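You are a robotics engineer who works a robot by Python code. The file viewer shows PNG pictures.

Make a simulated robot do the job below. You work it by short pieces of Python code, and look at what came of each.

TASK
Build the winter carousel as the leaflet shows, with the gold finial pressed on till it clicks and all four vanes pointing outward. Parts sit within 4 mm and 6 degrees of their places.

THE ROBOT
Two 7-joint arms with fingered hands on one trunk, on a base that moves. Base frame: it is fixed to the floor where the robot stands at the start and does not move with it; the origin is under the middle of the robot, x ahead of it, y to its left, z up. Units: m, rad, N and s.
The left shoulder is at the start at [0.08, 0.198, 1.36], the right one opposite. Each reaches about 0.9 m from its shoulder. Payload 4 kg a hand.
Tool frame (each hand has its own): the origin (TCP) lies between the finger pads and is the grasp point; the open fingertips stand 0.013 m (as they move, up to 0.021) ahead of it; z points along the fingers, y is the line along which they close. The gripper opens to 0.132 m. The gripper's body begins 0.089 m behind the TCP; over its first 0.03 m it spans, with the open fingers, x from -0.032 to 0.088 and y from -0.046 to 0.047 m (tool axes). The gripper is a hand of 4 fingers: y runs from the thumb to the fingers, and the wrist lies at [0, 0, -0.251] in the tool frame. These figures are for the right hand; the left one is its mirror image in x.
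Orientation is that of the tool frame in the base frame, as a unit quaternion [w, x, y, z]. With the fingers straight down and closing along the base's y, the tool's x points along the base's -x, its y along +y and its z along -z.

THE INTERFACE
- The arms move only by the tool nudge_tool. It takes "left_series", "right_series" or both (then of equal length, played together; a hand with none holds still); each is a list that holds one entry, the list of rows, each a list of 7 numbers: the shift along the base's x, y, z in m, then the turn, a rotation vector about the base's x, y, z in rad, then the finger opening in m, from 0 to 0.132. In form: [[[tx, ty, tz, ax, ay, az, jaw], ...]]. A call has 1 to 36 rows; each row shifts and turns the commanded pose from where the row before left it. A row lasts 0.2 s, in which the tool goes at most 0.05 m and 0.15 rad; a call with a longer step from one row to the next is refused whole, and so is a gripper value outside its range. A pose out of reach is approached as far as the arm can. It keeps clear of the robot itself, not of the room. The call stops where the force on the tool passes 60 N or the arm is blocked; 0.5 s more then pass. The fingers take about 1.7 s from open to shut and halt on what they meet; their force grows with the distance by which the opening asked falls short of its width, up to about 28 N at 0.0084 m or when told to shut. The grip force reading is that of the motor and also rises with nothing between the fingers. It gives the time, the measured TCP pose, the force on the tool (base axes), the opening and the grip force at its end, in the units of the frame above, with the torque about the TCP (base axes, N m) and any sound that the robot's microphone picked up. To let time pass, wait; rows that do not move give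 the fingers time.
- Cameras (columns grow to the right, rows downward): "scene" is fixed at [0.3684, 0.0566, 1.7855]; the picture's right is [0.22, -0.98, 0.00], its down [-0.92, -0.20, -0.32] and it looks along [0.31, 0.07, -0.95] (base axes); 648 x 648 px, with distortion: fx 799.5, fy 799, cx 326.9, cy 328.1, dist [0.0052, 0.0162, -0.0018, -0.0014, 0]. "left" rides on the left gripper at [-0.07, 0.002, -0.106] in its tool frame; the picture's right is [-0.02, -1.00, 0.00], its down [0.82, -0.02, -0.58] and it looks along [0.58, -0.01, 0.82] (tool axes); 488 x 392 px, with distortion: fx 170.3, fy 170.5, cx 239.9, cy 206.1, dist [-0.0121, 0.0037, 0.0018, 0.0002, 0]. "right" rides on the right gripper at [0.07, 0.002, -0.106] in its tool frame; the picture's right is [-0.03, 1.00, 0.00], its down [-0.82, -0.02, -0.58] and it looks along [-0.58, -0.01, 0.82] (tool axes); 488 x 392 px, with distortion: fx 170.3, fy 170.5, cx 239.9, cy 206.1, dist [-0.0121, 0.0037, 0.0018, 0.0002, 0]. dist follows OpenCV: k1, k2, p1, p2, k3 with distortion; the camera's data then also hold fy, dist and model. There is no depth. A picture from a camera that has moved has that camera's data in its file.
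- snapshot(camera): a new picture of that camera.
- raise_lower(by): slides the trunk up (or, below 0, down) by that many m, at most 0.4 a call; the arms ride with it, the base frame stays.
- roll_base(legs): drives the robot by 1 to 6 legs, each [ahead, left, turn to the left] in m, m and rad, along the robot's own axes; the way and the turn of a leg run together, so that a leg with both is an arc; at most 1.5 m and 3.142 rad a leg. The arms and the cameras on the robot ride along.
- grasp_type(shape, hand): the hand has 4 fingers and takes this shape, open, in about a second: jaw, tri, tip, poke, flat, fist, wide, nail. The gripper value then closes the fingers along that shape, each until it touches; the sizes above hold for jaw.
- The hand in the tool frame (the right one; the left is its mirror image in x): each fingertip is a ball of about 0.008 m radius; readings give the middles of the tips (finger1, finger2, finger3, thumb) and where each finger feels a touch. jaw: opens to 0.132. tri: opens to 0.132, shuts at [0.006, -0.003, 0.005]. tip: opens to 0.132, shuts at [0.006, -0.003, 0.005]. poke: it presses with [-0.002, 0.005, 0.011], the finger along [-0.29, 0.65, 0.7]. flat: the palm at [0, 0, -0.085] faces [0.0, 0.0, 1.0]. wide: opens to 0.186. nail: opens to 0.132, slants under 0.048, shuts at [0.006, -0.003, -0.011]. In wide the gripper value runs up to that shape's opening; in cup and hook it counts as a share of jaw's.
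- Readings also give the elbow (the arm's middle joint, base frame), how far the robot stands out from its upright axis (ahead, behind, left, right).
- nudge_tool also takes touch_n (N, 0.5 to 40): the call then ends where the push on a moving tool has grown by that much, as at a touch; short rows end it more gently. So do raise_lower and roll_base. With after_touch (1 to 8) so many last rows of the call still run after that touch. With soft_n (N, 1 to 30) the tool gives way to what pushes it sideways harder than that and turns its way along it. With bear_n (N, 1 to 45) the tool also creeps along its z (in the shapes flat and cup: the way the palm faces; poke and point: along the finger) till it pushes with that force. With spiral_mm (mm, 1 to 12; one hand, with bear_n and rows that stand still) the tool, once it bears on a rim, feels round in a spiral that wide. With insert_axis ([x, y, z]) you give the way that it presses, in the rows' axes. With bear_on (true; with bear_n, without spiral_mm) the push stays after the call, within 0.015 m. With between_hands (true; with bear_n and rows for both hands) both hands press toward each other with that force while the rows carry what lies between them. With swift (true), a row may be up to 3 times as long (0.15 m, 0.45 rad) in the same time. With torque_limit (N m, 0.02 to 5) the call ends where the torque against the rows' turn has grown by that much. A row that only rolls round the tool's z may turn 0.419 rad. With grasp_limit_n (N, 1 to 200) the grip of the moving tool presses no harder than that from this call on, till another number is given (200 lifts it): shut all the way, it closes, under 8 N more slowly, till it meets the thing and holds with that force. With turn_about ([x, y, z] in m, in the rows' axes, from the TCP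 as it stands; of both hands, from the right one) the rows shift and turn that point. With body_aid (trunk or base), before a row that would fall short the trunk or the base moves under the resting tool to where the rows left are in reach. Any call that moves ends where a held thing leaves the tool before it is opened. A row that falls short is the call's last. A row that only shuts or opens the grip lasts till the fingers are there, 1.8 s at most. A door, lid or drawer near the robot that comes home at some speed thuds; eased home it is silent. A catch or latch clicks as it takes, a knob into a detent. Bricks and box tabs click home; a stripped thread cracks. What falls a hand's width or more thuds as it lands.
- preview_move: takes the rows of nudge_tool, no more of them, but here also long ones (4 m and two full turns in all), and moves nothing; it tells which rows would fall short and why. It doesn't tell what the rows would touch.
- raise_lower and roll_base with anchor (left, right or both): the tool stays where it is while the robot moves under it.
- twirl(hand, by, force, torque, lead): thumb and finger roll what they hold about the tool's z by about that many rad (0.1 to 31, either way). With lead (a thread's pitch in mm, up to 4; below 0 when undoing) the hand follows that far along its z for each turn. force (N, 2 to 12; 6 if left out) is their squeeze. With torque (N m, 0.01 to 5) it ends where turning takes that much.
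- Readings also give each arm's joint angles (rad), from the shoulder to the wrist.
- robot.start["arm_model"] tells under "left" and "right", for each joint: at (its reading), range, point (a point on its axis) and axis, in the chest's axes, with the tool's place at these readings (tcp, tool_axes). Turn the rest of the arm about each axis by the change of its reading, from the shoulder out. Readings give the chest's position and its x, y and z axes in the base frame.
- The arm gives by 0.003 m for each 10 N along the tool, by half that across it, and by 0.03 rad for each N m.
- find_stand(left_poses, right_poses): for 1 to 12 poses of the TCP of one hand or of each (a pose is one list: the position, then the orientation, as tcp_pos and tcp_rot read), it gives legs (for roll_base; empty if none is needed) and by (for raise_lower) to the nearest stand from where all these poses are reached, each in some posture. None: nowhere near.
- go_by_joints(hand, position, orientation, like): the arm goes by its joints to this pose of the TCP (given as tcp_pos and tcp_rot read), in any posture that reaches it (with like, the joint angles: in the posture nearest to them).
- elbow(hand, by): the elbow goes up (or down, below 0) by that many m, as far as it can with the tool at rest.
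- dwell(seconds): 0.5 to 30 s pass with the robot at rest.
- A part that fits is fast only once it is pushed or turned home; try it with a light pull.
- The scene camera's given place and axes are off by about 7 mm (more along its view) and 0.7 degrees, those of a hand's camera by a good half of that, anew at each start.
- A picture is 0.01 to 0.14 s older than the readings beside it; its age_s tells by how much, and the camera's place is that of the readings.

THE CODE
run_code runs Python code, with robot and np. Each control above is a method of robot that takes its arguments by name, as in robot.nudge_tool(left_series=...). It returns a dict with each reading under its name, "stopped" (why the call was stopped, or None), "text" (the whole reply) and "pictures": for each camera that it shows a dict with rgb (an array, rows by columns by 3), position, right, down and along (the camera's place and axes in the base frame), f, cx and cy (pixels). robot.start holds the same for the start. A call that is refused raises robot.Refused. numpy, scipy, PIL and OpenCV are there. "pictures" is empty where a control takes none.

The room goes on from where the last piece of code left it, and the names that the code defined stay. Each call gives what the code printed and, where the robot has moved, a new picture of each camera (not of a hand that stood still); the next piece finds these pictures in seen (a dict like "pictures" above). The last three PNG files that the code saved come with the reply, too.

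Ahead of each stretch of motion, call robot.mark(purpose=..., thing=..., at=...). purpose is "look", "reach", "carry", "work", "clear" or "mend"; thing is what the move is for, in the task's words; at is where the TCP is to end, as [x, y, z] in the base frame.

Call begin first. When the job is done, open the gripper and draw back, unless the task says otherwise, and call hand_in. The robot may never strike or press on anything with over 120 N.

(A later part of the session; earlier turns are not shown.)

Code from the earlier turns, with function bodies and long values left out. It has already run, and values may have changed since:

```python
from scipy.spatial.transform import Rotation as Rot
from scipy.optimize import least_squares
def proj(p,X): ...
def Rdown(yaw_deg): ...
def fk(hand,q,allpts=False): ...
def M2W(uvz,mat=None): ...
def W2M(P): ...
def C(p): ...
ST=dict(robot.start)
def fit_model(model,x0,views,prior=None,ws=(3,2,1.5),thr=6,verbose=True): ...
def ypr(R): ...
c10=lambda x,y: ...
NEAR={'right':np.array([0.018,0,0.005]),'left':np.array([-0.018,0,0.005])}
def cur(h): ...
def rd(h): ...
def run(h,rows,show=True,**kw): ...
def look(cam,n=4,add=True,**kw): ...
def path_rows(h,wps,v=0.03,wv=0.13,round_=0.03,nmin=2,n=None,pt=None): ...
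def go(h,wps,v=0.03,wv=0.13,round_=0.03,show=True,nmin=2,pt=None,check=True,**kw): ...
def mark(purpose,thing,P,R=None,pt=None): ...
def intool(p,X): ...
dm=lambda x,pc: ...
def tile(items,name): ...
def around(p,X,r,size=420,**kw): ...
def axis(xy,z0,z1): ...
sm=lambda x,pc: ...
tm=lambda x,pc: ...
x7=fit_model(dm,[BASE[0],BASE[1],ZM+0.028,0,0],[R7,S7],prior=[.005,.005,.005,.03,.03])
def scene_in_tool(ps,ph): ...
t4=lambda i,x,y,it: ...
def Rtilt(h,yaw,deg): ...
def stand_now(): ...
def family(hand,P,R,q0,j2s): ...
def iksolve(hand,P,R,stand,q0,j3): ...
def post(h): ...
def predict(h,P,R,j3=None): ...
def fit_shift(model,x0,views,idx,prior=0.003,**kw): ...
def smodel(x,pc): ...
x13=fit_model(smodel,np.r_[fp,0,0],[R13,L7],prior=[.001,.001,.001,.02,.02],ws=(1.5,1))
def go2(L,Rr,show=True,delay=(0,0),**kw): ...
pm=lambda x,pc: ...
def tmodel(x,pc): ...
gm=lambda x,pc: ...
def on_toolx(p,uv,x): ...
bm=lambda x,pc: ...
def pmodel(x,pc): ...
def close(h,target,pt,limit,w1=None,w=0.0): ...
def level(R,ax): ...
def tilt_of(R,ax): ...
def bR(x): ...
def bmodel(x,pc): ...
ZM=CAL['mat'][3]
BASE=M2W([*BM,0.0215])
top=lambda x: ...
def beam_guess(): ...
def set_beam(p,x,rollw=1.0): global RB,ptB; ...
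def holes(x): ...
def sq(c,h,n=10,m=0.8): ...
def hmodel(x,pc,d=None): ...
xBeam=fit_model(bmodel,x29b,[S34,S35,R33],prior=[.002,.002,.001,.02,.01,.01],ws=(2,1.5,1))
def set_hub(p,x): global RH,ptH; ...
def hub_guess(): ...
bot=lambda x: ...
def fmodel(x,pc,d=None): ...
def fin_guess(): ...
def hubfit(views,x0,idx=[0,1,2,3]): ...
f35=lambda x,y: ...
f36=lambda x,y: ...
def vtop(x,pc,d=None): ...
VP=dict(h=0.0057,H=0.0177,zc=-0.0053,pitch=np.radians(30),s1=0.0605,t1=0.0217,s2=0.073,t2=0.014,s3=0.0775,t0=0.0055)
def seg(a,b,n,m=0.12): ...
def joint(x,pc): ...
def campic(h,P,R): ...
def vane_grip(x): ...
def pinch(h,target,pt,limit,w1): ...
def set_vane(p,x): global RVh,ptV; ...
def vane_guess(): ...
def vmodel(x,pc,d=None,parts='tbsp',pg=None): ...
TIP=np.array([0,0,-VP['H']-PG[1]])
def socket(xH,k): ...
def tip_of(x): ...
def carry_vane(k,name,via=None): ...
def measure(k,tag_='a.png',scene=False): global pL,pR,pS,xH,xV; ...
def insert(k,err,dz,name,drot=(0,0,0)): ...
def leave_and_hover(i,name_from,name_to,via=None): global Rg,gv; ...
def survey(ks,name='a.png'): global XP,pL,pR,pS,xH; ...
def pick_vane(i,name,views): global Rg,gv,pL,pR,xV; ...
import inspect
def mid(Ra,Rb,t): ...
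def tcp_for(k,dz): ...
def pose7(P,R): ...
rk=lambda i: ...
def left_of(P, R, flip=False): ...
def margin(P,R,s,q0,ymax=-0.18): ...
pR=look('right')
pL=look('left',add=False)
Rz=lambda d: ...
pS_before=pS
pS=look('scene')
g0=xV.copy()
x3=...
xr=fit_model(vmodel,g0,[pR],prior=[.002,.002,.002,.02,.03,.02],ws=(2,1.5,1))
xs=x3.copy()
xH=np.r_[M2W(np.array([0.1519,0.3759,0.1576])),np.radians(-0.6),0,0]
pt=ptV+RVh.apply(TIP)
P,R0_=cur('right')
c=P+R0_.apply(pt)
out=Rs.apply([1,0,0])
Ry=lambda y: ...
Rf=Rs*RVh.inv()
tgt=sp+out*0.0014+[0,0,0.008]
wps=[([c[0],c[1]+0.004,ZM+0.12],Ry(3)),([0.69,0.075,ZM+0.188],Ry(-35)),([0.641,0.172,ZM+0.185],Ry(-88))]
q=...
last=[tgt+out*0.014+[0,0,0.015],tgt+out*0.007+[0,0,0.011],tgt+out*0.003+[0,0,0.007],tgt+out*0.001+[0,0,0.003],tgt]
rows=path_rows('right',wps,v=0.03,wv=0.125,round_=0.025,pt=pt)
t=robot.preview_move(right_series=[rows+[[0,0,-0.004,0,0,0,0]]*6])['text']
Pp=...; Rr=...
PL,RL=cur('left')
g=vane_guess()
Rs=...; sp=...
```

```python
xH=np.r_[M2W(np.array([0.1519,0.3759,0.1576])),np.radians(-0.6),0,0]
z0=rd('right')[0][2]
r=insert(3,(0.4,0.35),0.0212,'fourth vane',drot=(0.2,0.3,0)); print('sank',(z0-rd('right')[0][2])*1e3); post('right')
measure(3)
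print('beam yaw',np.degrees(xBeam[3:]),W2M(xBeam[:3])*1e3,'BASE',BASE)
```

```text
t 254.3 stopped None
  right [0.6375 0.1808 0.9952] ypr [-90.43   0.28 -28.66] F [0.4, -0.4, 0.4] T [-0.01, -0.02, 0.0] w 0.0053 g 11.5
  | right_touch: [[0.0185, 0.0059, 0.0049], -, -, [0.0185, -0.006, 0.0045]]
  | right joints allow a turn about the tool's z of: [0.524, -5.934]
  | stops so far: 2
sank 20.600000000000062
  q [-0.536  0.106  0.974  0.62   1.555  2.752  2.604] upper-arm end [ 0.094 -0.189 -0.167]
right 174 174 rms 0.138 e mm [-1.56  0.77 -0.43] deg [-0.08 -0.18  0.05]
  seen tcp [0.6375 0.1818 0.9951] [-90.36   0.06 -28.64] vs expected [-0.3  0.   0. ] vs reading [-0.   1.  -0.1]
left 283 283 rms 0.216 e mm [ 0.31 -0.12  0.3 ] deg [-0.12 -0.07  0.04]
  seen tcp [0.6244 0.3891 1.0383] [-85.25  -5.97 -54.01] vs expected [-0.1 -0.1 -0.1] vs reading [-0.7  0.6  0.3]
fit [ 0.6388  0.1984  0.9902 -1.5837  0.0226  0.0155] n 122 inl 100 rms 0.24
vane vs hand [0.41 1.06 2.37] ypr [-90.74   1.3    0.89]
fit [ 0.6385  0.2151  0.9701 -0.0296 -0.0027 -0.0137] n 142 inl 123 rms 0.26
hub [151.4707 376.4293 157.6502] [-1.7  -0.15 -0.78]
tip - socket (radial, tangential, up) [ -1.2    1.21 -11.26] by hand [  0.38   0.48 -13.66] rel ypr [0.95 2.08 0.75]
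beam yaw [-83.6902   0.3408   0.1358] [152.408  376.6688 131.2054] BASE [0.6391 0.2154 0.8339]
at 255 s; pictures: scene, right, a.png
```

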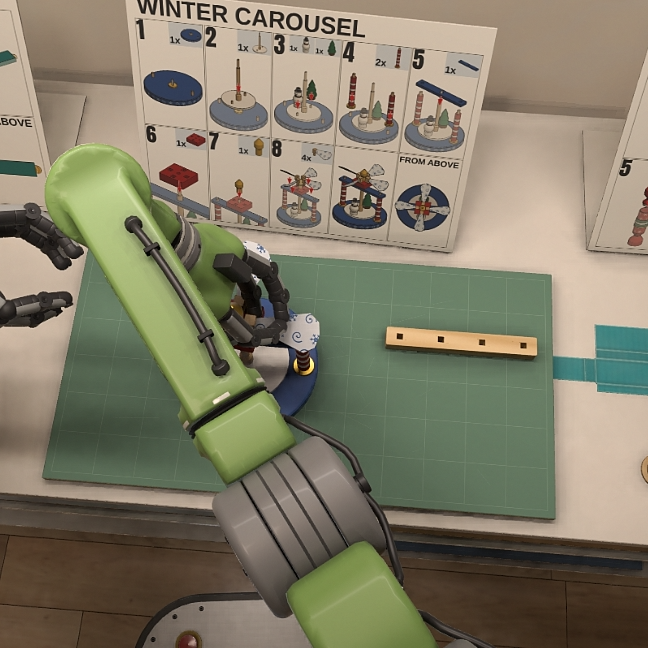

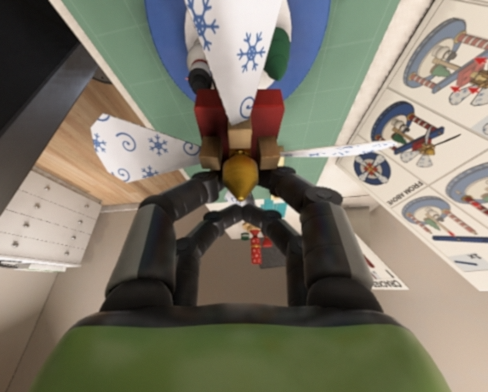

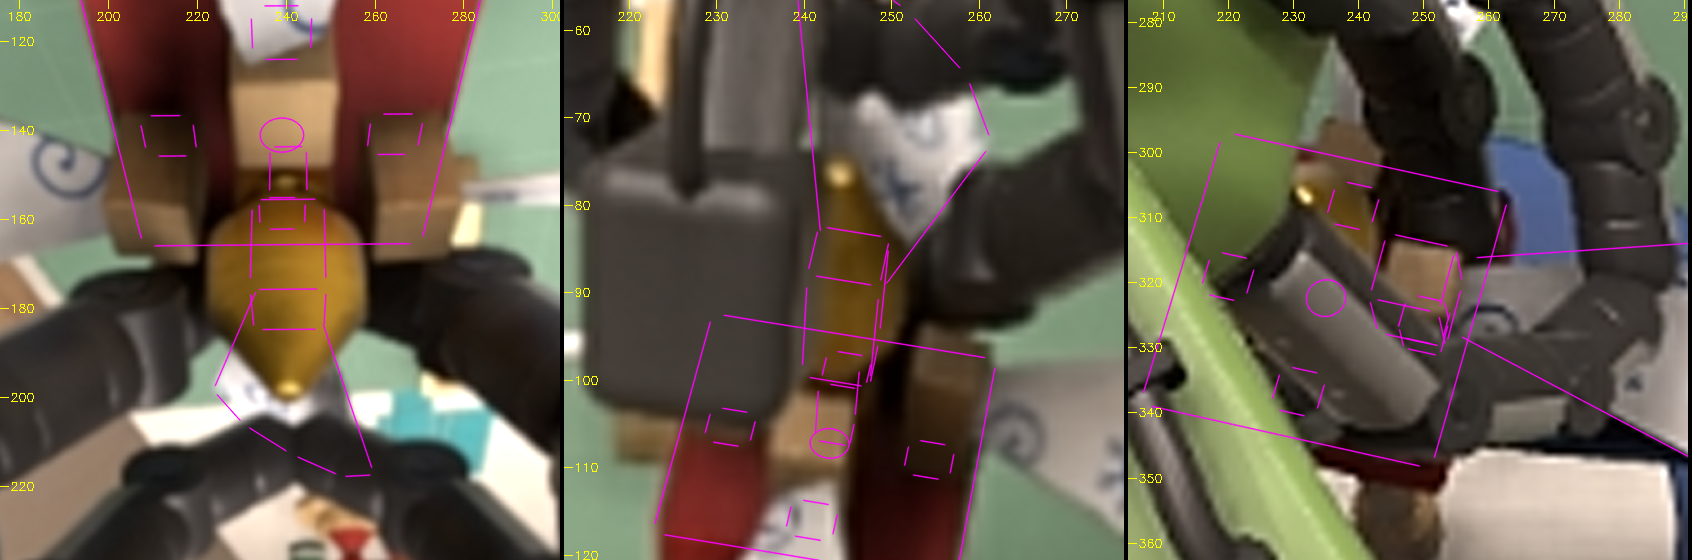

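```python
HUBC=M2W(np.array([0.1519,0.3759,0.1576]))
def rotor_yaw(views,ks=(0,1,2),y0=0.0,verbose=True):
    """hub yaw from the hub's outline and the blades"""
    def model(x,pc):
        xh=np.r_[HUBC+[x[1],x[2],0],x[0],0,0]; out=list(hmodel(xh,None))
        for j,k in enumerate(ks):
            sp,Rs=socket(xh,k); Rv=Rs*Rot.from_euler('y',x[3+j]); g=np.r_[sp+Rs.apply([0.0005,0,0.0006])+Rv.apply([0,0,VP['H']]),Rv.as_euler('ZYX')]
            out+=vmodel(g,pc,parts='tb')
        return out
    for p in views: p.pop('_front',None)
    x=fit_model(model,np.r_[np.radians(y0),0,0,[0.07]*len(ks)],views,prior=np.r_[0.05,0.0007,0.0007,[0.015]*len(ks)],ws=(4,3,2,1.5,1),verbose=verbose)
    return x,model
x,model=rotor_yaw([pR,pL],y0=-0.8); y_now=np.degrees(x[0]); print('yaw now',y_now)
assert -2.5<y_now<0.8
P,R=cur('right'); ptH=R.inv().apply(HUBC-P); ang=6.3-y_now
R2=Rz(ang)*R; tan=Rz(6.3).apply([1,0,0])
mark('work','red hub',HUBC+tan*0.0004,R2,ptH)
r=go('right',[(HUBC+tan*0.0004,R2)],pt=ptH,wv=0.022,nmin=6,touch_n=3)
pR=look('right'); pL=look('left',add=False); pS=look('scene')
x,model=rotor_yaw([pR,pL],y0=5.5); print('yaw now',np.degrees(x[0]),x[1:3]*1e3,np.degrees(x[3:]))
tile([around(p,HUBC+[0,0,0.01],0.105,size=560,curves=model(x,C(p))) for p in (pR,pL,pS)],'a.png')
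```

```text
fit [-0.0364 -0.0005 -0.0001  0.0657  0.0797  0.0609] n 643 inl 553 rms 0.28
yaw now -2.0880185624374357
t 256.7 stopped None
  right [0.6429 0.1808 0.9925] ypr [-82.75  -3.75 -28.23] F [0.0, -0.6, 0.5] T [0.06, -0.02, -0.02] w 0.0053 g 12.1
  | right_touch: [[0.0177, 0.0056, 0.0041], -, -, [0.0175, -0.0058, 0.005]]
  | right joints allow a turn about the tool's z of: [0.524, -5.934]
  | stops so far: 2
right 165 165 rms 0.109 e mm [-0.2   1.54 -0.17] deg [-0.14 -0.01 -0.03]
  seen tcp [0.6429 0.1829 0.9949] [-82.84  -3.7  -28.43] vs expected [ 0.2  0.9 -0.2] vs reading [-0.   2.1  2.4]
left 284 284 rms 0.229 e mm [0.61 0.27 0.11] deg [-0.17 -0.02  0.04]
  seen tcp [0.6244 0.3892 1.0383] [-85.22  -5.95 -54.04] vs expected [0.  0.1 0. ] vs reading [-0.5  0.8  0.2]
fit [0.105  0.0002 0.0007 0.0734 0.0531 0.0487] n 632 inl 543 rms 0.3
yaw now 6.013261726776531 [0.222 0.687] [4.2051 3.0435 2.7879]
at 257 s; pictures: scene, right, a.png
```

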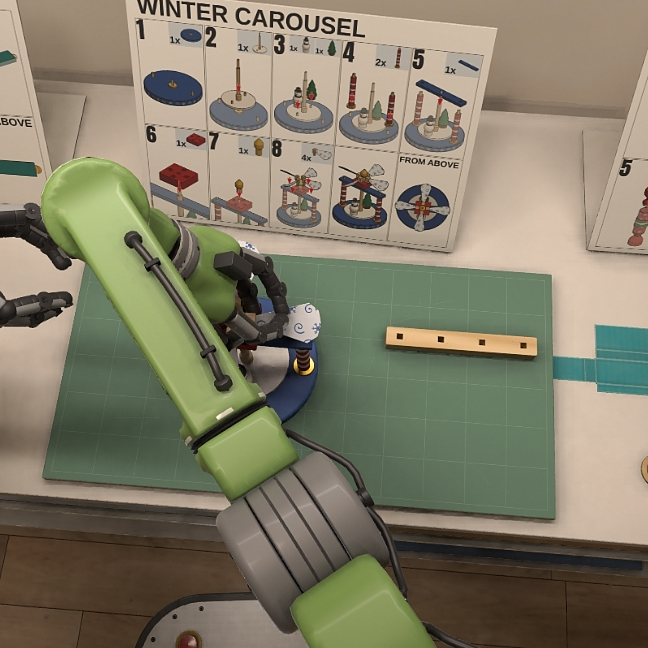

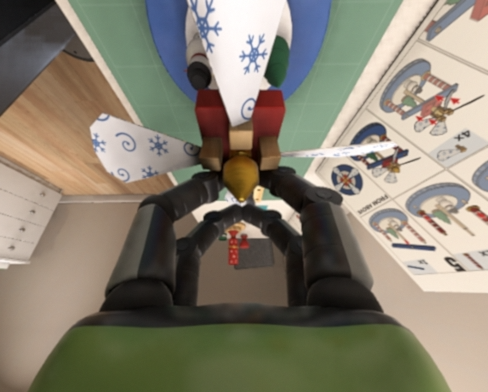

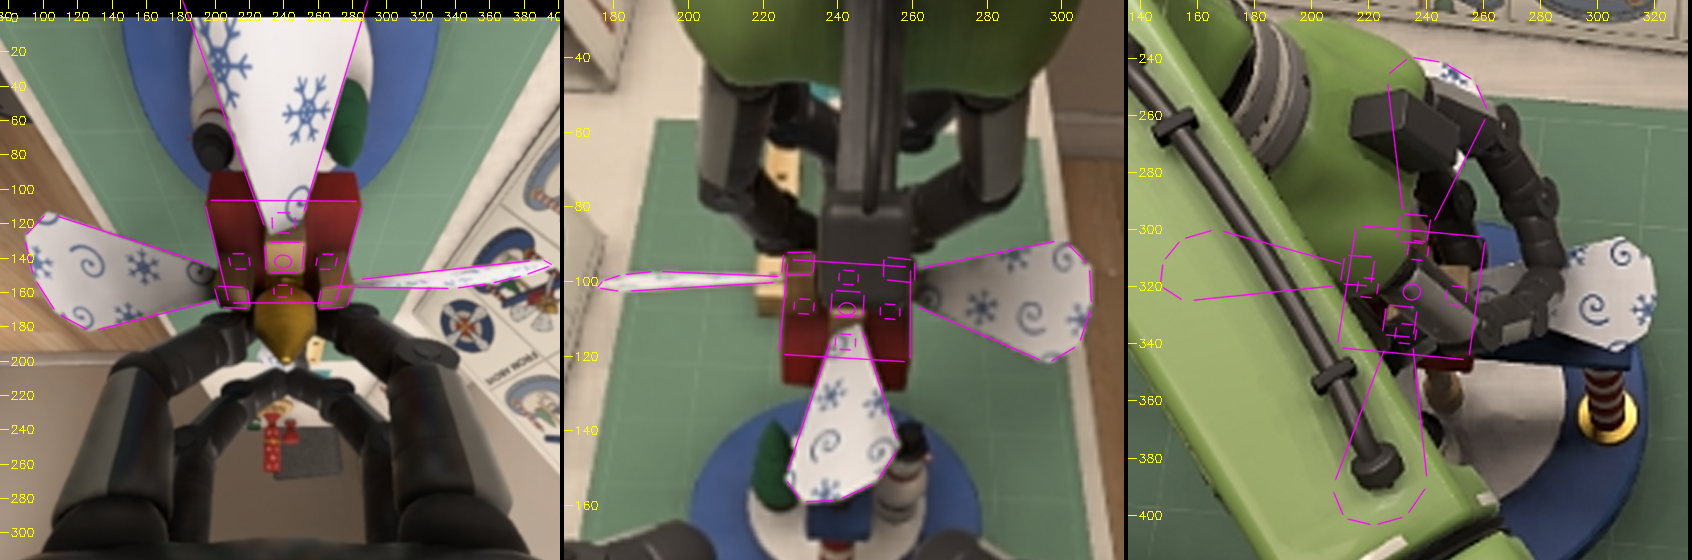

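```python
P,R=cur('right'); Q=P+R.apply(NEAR['right']); o=Rz(6.3).apply([0,-1,0])
Rend=Rtilt('right',-10,15)
wps=[(Q+o*0.003+[0,0,0.026],R,0.019),(Q+o*0.016+[0,0,0.05],R,0.019),([0.665,0.10,ZM+0.235],mid(R,Rend,0.45),0.06),([0.68,-0.04,ZM+0.22],Rend,0.12)]
q=np.array(ST['right_joint angles'])
for w in wps:
    q,e,p3=iksolve('right',np.array(w[0])-w[1].apply(NEAR['right']),w[1],stand_now(),q,0.7); print(q.round(2),round(e,2),p3.round(3))
rows=path_rows('right',wps,v=0.022,wv=0.11,round_=0.01,pt=NEAR['right']); print(len(rows))
for w in rows: w[6]=max(w[6],0.019)
Pp,Rr=P.copy(),R
for w in rows:
    Pp=Pp+w[:3]; Rr=Rot.from_rotvec(w[3:6])*Rr; print((Pp+Rr.apply(NEAR['right'])-[0,0,ZM]).round(3),ypr(Rr),round(w[6],4))
t=robot.preview_move(right_series=[rows])['text']; print(t)
```

```text
[-0.55  0.06  1.01  0.71  1.4   2.86  2.33] 0.0 [ 0.087 -0.193 -0.168]
[-0.53 -0.01  1.21  0.6   1.39  2.86  2.3 ] 0.0 [ 0.077 -0.199 -0.168]
[-0.32 -0.14  0.87  1.4   1.39  2.86  1.46] 0.0 [ 0.056 -0.206 -0.166]
[ 0.21 -0.2   0.7   1.7   2.07  2.54  0.72] 0.0 [ 0.046 -0.191 -0.165]
17
[0.641 0.195 0.177] [-82.84  -3.7  -28.43] 0.019
[0.641 0.193 0.192] [-82.84  -3.7  -28.43] 0.019
[0.642 0.185 0.21 ] [-82.84  -3.7  -28.43] 0.019
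[0.645 0.173 0.221] [-80.25  -4.65 -27.84] 0.0225
[0.649 0.159 0.224] [-74.77  -6.55 -26.45] 0.0298
[0.653 0.145 0.226] [-69.22  -8.31 -24.88] 0.037
[0.656 0.131 0.229] [-63.59  -9.91 -23.14] 0.0443
[0.66  0.116 0.232] [-57.9  -11.33 -21.24] 0.0516
[0.664 0.102 0.234] [-52.13 -12.56 -19.2 ] 0.0589
[0.667 0.083 0.233] [-46.34 -13.57 -17.05] 0.0673
[0.669 0.063 0.231] [-40.5  -14.37 -14.8 ] 0.076
[0.671 0.043 0.229] [-34.62 -14.93 -12.47] 0.0846
[0.673 0.022 0.227] [-28.7  -15.26 -10.08] 0.0932
[0.675 0.002 0.225] [-22.77 -15.35  -7.68] 0.1019
[ 0.678 -0.018  0.222] [-16.84 -15.21  -5.27] 0.1105
[ 0.679 -0.033  0.221] [-12.41 -14.94  -3.49] 0.117
[ 0.68 -0.04  0.22] [-10.35 -14.77  -2.66] 0.12
every row is in reach
right fingertips at the last pose, as now bent (base frame): [[0.682, -0.031, 1.032], [0.716, -0.041, 1.042], [0.714, -0.052, 1.042], [0.679, -0.053, 1.032]]
at 257 s; pictures: scene
```

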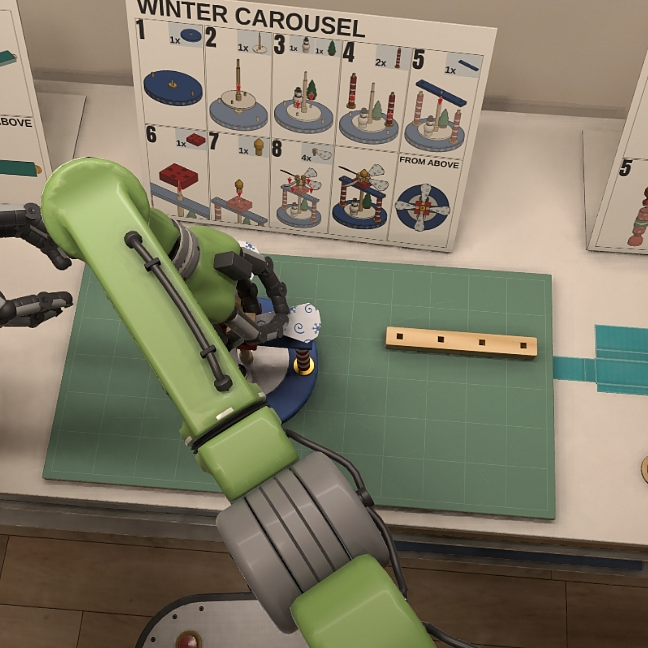

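```python
mark('clear','fourth vane',wps[-1][0],Rend,NEAR['right'])
r=run('right',[[0,0,0,0,0,0,0.019]]*3,show=False); print('opened',r['right_width'],r['stopped'],r['right_fingertips'],r.get('right_touch'))
assert r['right_width']>0.016 and not r['stopped']
r=run('right',rows); post('right')
xH=np.r_[HUBC,np.radians(6.0),0,0]
survey([0,1,2,3])
```

```text
opened 0.0204 None [[0.0178, 0.0171, 0.0048], [-0.0179, 0.0176, 0.0054], [-0.0175, -0.0169, 0.0048], [0.0174, -0.0175, 0.0051]] None
t 262.1 stopped None
  right [ 0.6979 -0.0455  1.0406] ypr [-10.15 -14.67  -2.47] F [-0.1, -0.3, 0.3] T [-0.02, 0.0, -0.01] w 0.1123 g 0.0
  | right joints allow a turn about the tool's z of: [2.443, -1.222]
  | stops so far: 2
  q [ 0.218 -0.578  1.375  1.189  2.354  2.145  0.997] upper-arm end [-0.011 -0.178 -0.141]
right 446 445 rms 0.156 e mm [-0.84  1.62 -0.21] deg [-0.09 -0.16 -0.07]
  seen tcp [ 0.6965 -0.0448  1.042 ] [-10.05 -14.79  -2.61] vs expected [ 0.7 -2.   0.1] vs reading [-1.4  0.7  1.4]
left 371 369 rms 0.253 e mm [ 0.14  0.12 -0.2 ] deg [-0.05 -0.03  0.08]
  seen tcp [0.6246 0.3884 1.0382] [-85.22  -5.98 -53.98] vs expected [ 0.2 -0.8 -0.1] vs reading [-1.1  1.1  1.2]
fit [ 0.639   0.2151  0.9699  0.1085 -0.0004 -0.0018] n 162 inl 146 rms 0.27
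hub [152.0216 376.3918 157.4603] [ 6.22 -0.03 -0.1 ]
 vane 0 block foot - socket [0.78 0.3  0.82] rel ypr [0.03 4.02 0.08]
 vane 1 block foot - socket [0.54 0.34 1.33] rel ypr [-0.33  4.25  0.67]
 vane 2 block foot - socket [0.66 0.56 1.  ] rel ypr [-0.09  3.63  0.82]
 vane 3 block foot - socket [0.51 0.65 0.48] rel ypr [0.82 2.75 1.09]
at 262 s; pictures: scene, right, a.png
```

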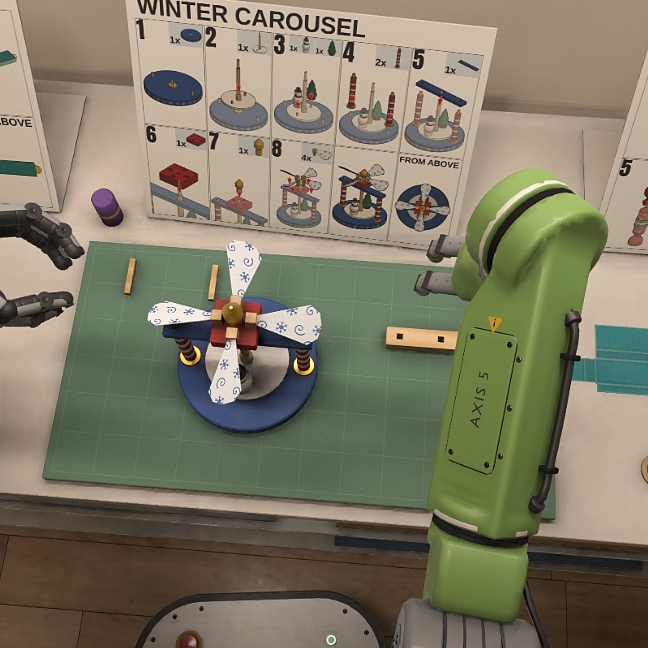

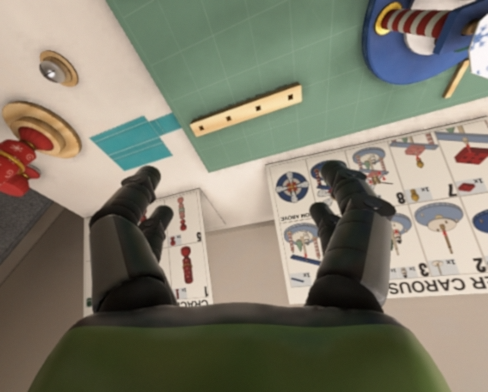

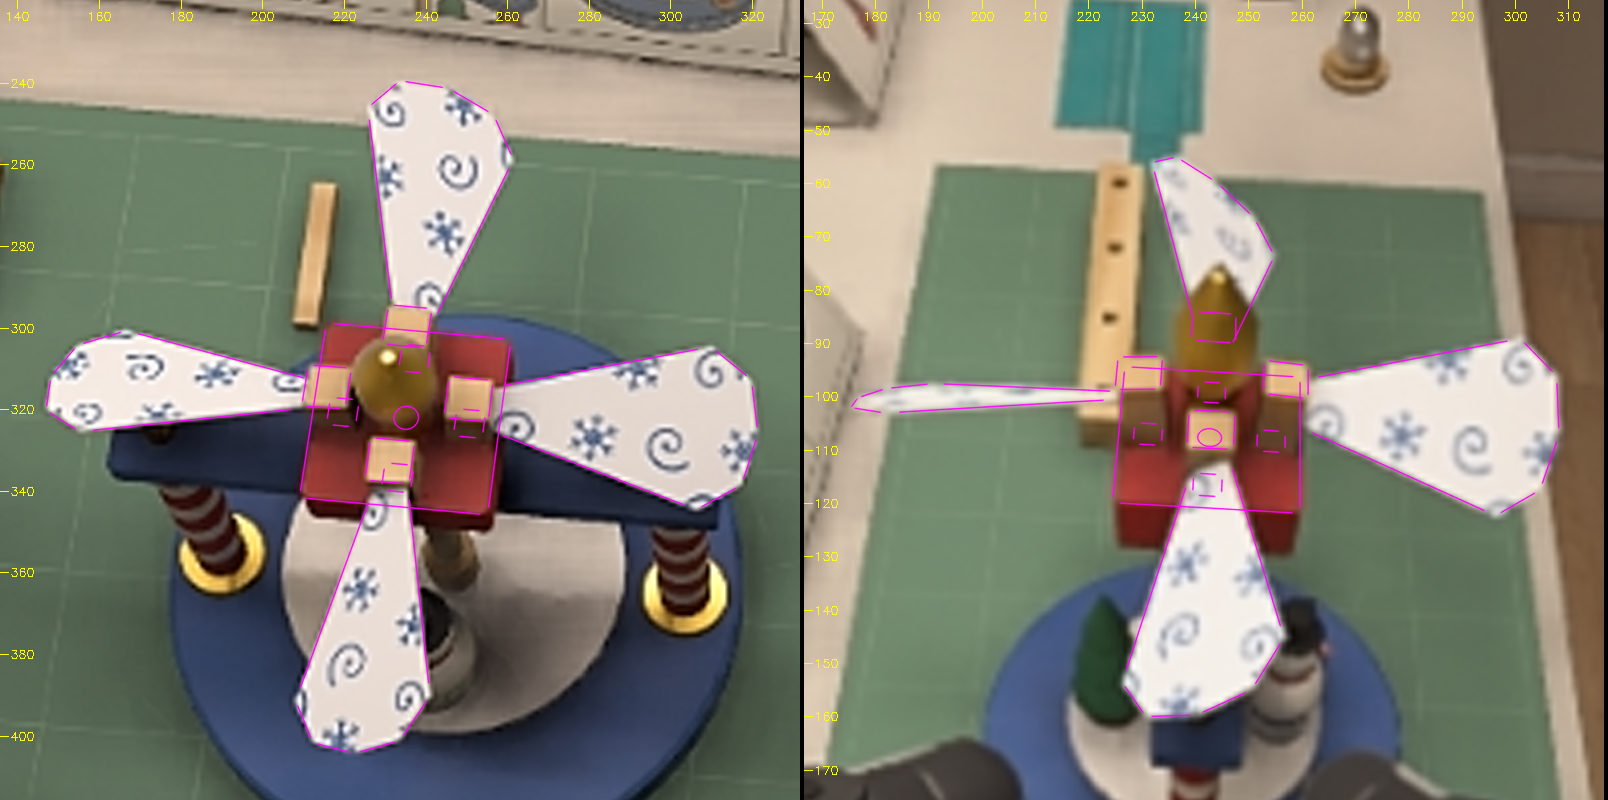

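```python
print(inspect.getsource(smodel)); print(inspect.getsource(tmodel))
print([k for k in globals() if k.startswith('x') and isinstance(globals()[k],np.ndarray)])
from PIL import Image
im=pS['rgb'].astype(np.uint8) if pS['rgb'].dtype!=np.uint8 else pS['rgb']
Image.fromarray(np.ascontiguousarray(im[15:255,130:495])).resize((1460,960),Image.LANCZOS).save('a.png')
il=np.clip(pL['rgb'],0,255).astype(np.uint8)
Image.fromarray(np.ascontiguousarray(il[40:215,160:325])).resize((990,1050),Image.LANCZOS).save('b.png')
```

```text
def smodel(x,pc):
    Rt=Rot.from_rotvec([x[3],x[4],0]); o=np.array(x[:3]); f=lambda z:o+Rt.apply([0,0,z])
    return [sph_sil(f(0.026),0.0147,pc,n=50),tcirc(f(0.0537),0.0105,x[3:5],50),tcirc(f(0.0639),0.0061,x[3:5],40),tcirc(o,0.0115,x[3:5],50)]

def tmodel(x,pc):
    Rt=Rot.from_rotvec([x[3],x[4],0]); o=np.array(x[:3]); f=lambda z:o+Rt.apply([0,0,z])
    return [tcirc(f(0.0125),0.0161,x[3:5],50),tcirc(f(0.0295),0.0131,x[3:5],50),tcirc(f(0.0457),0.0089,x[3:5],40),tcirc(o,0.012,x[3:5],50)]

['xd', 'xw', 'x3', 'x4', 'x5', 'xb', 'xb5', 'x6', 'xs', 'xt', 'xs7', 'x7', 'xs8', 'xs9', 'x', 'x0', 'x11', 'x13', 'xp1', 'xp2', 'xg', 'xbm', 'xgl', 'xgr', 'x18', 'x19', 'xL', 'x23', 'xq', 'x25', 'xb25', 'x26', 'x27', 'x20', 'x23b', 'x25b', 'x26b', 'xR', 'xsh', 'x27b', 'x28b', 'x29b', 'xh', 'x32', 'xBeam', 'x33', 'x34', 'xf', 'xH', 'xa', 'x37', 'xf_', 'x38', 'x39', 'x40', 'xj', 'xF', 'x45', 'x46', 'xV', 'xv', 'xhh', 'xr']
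at 262 s; pictures: a.png, b.png
```

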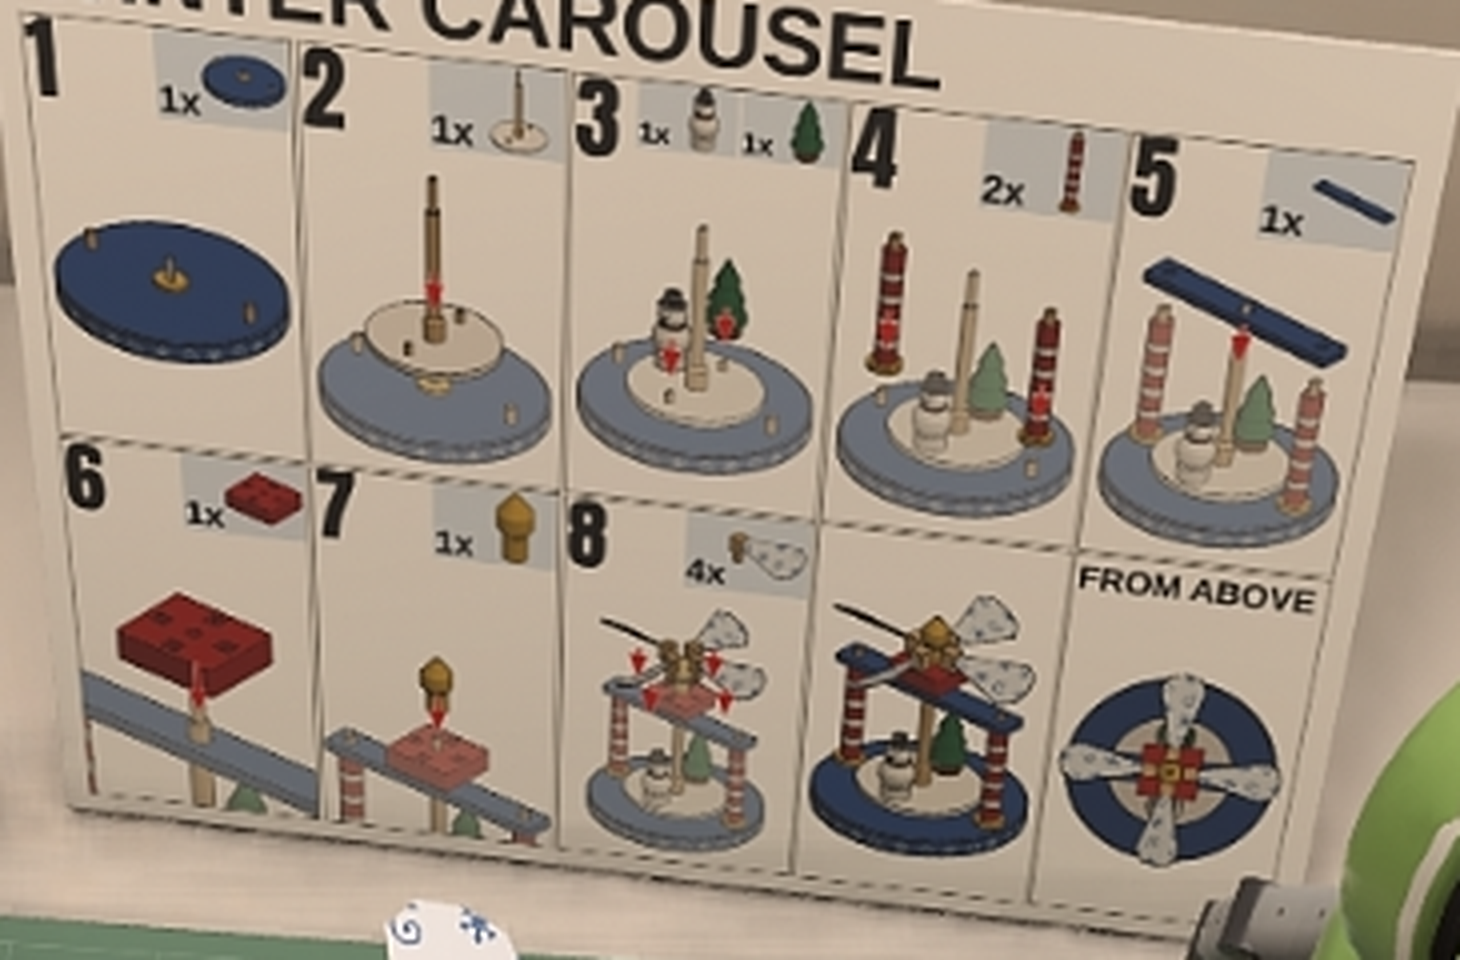

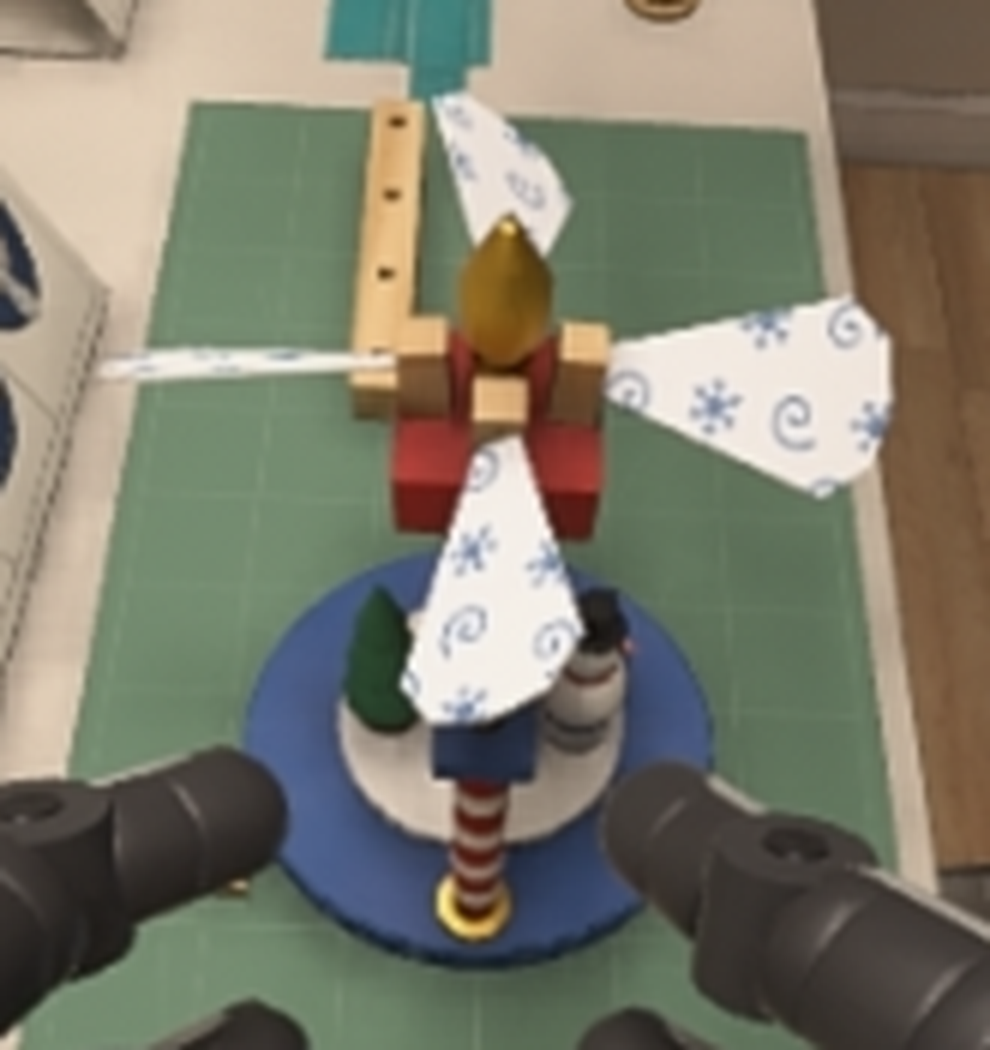

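```python
for k in ['xs','xt','xs7','x7','xs8','xs9','x11','x13','x18','x19','x20','x23','x23b','x25','x26','xF','xp1','xp2']:
    v=globals()[k]
    if v.size>=3: print(k,v.round(4))
def hit(p,uv,z):
    pc=C(p); s=least_squares(lambda y:proj(pc,np.array([y[0],y[1],z]))-uv,[0.64,0.215]); return np.r_[s.x,z]
tile([around(pL,BASE+[0,0,0.04],0.07,size=700,gain=1.4),around(pS_before,BASE+[0,0,0.04],0.07,size=700,gain=1.2)],'a.png')
```

```text
xs [ 0.7103  0.0354  0.8771  0.1208  0.0013 -0.0105]
xt [0.6127 0.4005 0.8251 0.0161 0.8421 0.0131 0.8583 0.0089]
xs7 [ 0.5517 -0.0497  0.8375  0.0145  0.8637  0.0105  0.8741  0.0063]
x7 [ 0.6387  0.2155  0.8397  0.0011 -0.0037]
xs8 [ 0.5514 -0.0538  0.8396  0.0144  0.8673  0.0104  0.8775  0.0061]
xs9 [ 0.5515 -0.0521  0.8389  0.0144  0.866   0.0105  0.8762  0.0061]
x11 [ 0.603   0.2111  0.8558 -0.0002 -0.0175]
x13 [ 0.6055  0.2126  0.8397  0.0123 -0.0295]
x18 [ 0.6311  0.2866  0.8502 -0.007   0.0079]
x19 [ 0.6309  0.2859  0.8299  0.0038 -0.0132]
x20 [0.5974 0.3342 0.1038 0.0709 0.8205 0.0043 0.0055 0.013 ]
x23 [ 0.6472  0.1433  0.8532 -0.0246  0.0081]
x23b [0.5974 0.3337 0.0935 0.0709 0.8205 0.0043 0.0055 0.013 ]
x25 [ 0.6493  0.1447  0.8449 -0.0127 -0.0113]
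x26 [ 0.6455  0.1446  0.845  -0.0107 -0.0145]
xF [0.6389 0.2148 0.9706 0.0005 0.003 ]
xp1 [ 0.6522 -0.1167  0.8176  0.0126  0.9175  0.0079  0.9297  0.0038]
xp2 [ 0.6057 -0.1574  0.8176  0.0127  0.9174  0.0079  0.9295  0.0038]
at 262 s; pictures: a.png
```

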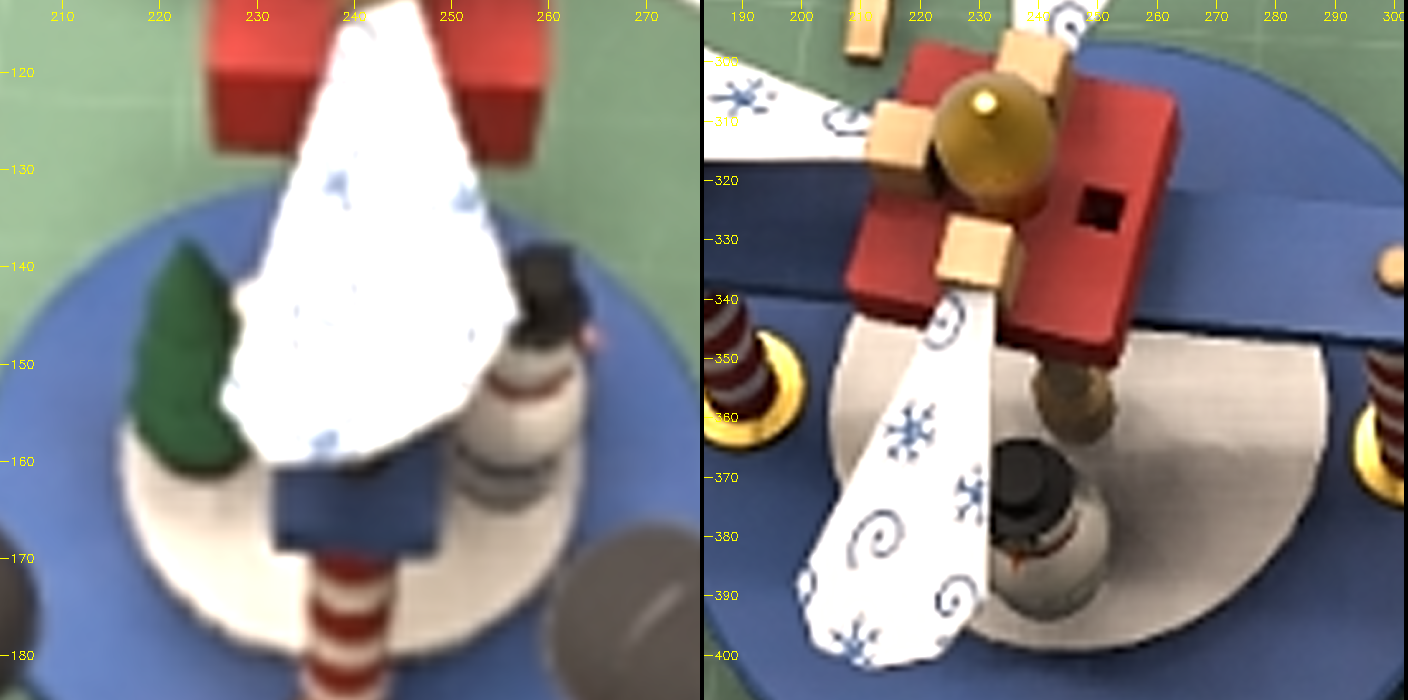

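```python
xsn=fit_model(smodel,np.r_[x13[:3],0,0],[pS_before,pL],prior=[.002,.002,.0005,.01,.01],ws=(3,2,1.5,1))
xsn2=fit_model(smodel,xsn,[pS,pL],prior=[.002,.002,.0005,.01,.01],ws=(2,1.5,1))
tg=np.r_[2*x7[:2]-xsn[:2],xsn[2],0,0]
xtr=fit_model(tmodel,tg,[pL],prior=[.002,.002,.0002,.005,.005],ws=(3,2,1.5,1))
for nm,v in (('snowman before',xsn),('snowman now',xsn2),('tree',xtr)):
    d=v[:2]-x7[:2]; print(nm,v.round(4),'radius',round(np.hypot(*d)*1e3,1),'bearing',round(np.degrees(np.arctan2(d[1],d[0]))%180,1))
xb_=fit_model(bmodel,xBeam,[pS,pL],prior=[.001,.001,.001,.01,.005,.005],ws=(2,1.5,1)); print('beam',W2M(xb_[:3])*1e3,np.degrees(xb_[3:]))
tile([around(pL,BASE+[0,0,0.04],0.07,size=700,gain=1.4,curves=smodel(xsn2,C(pL))+tmodel(xtr,C(pL))),around(pS,BASE+[0,0,0.04],0.09,size=700,gain=1.2,curves=smodel(xsn2,C(pS))+bmodel(xb_,C(pS)))],'a.png')
```

```text
fit [0.6044 0.2134 0.8405 0.0101 0.0143] n 247 inl 206 rms 0.3
fit [ 0.6053  0.2136  0.8407  0.0145 -0.004 ] n 203 inl 166 rms 0.28
fit [ 0.6726  0.217   0.8405 -0.0017  0.0006] n 80 inl 72 rms 0.27
snowman before [0.6044 0.2134 0.8405 0.0101 0.0143] radius 34.3 bearing 3.4
snowman now [ 0.6053  0.2136  0.8407  0.0145 -0.004 ] radius 33.5 bearing 3.1
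tree [ 0.6726  0.217   0.8405 -0.0017  0.0006] radius 33.9 bearing 2.6
fit [ 0.6388  0.2151  0.9416 -1.4606  0.0208  0.0022] n 119 inl 91 rms 0.3
beam [151.7675 376.411  129.1229] [-83.6842   1.1924   0.1244]
at 262 s; pictures: a.png
```

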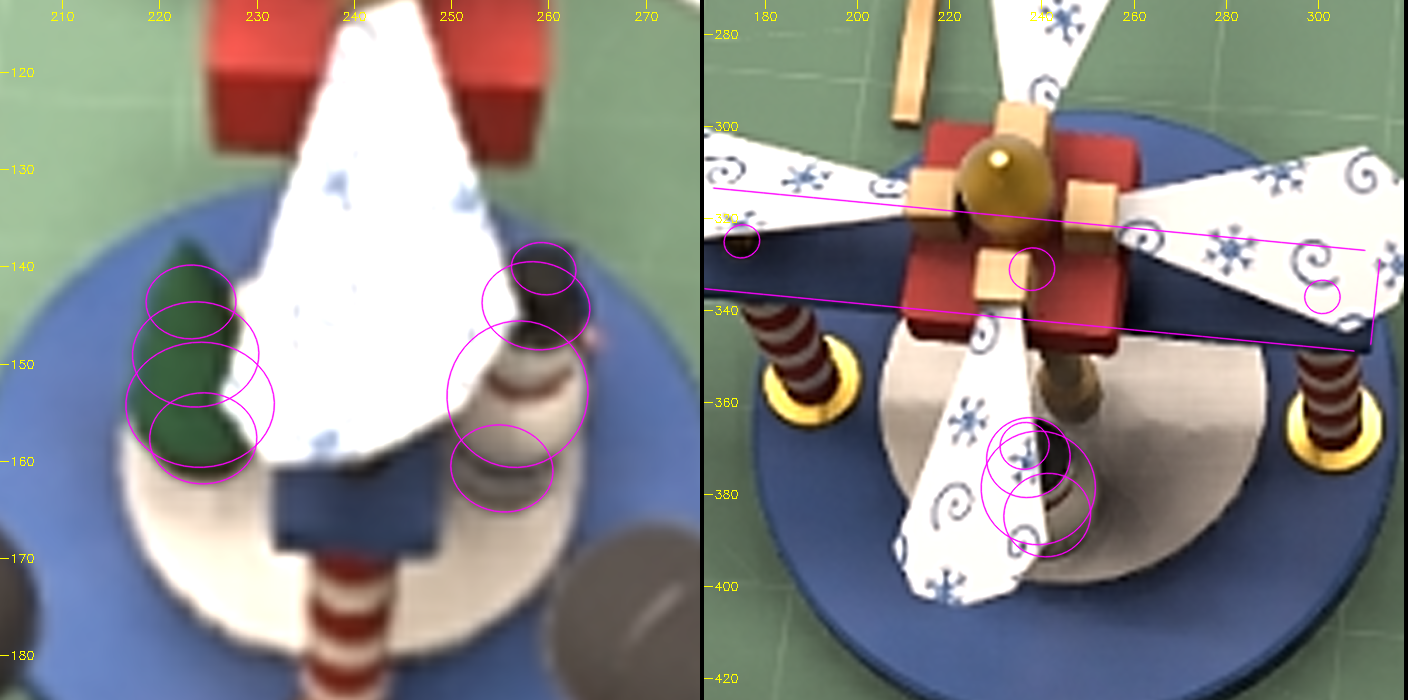

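```python
P,R=cur('left'); Pe=P+[-0.04,0.08,0.025]; Re=mid(R,Rdown(-85),0.3)
predict('left',Pe,Re)
mark('clear','winter carousel',Pe)
r=go('left',[(Pe,Re,0.125)],v=0.018,wv=0.06,nmin=7); post('left')
pS_prev=pS; pS=look('scene'); pL=look('left',add=False)
d=np.abs(pS['rgb'].astype(float)-pS_prev['rgb'].astype(float))[235:435,140:330].mean(2); print('change on the carousel',d.mean().round(2),d.max().round(1))
tile([around(p,HUBC+[0,0,-0.04],0.13,size=700) for p in (pS,pL)],'a.png')
```

```text
predicted [ 0.41 -0.07  1.26  0.6   1.95 -2.86  1.01] err 0.0 upper-arm end [ 0.068  0.192 -0.167]
t 264.2 stopped None
  left [0.5841 0.4668 1.0639] ypr [-84.49  -4.2  -37.75] F [-0.6, -0.4, 0.4] T [0.0, 0.0, 0.03] w 0.1028 g 0.0
  | left joints allow a turn about the tool's z of: [4.014, -2.443]
  | stops so far: 2
  q [ 0.408 -0.091  1.335  0.518  1.85  -2.77   0.906] upper-arm end [ 0.065  0.191 -0.167]
left 420 419 rms 0.27 e mm [ 0.34  0.69 -0.04] deg [-0.14  0.11 -0.07]
  seen tcp [0.5842 0.4682 1.0632] [-84.47  -4.07 -37.81] vs expected [-0.4 -0.2 -0. ] vs reading [ 0.1  1.4 -0.7]
change on the carousel 1.64 32.0
at 264 s; pictures: scene, right, left, a.png
```

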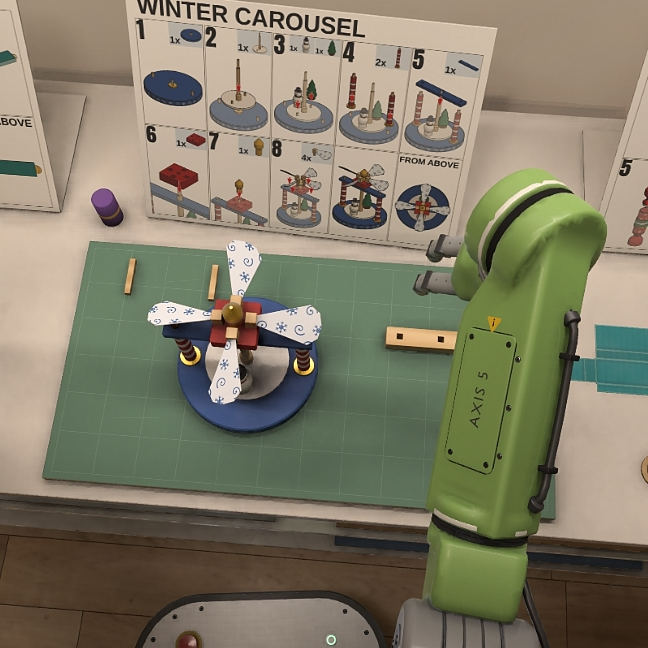

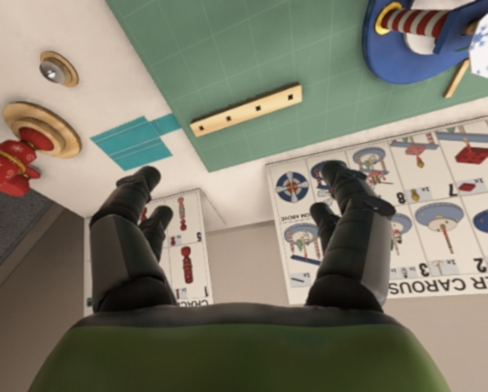

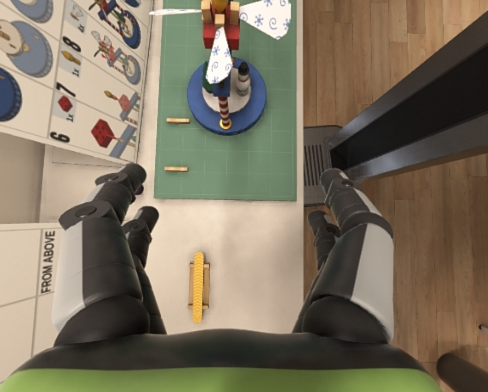

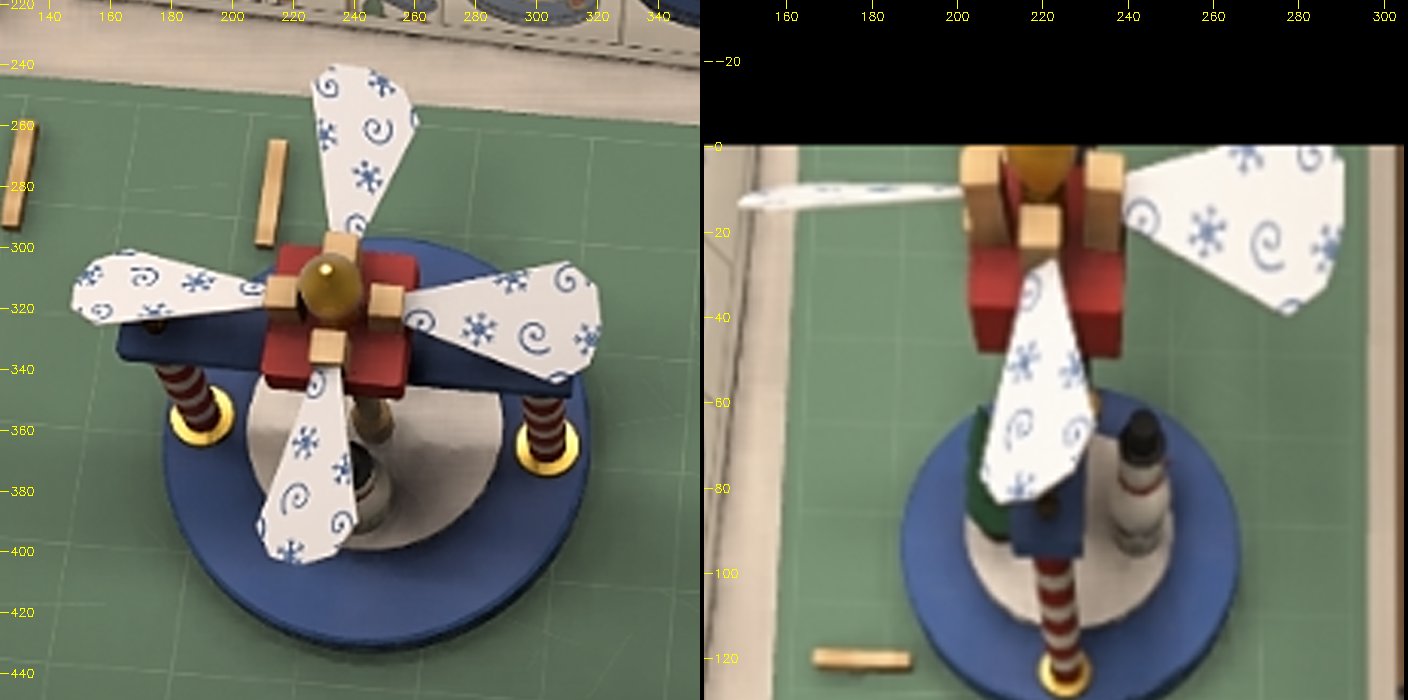

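Request:
hand_in()

```text
Handed in.
```

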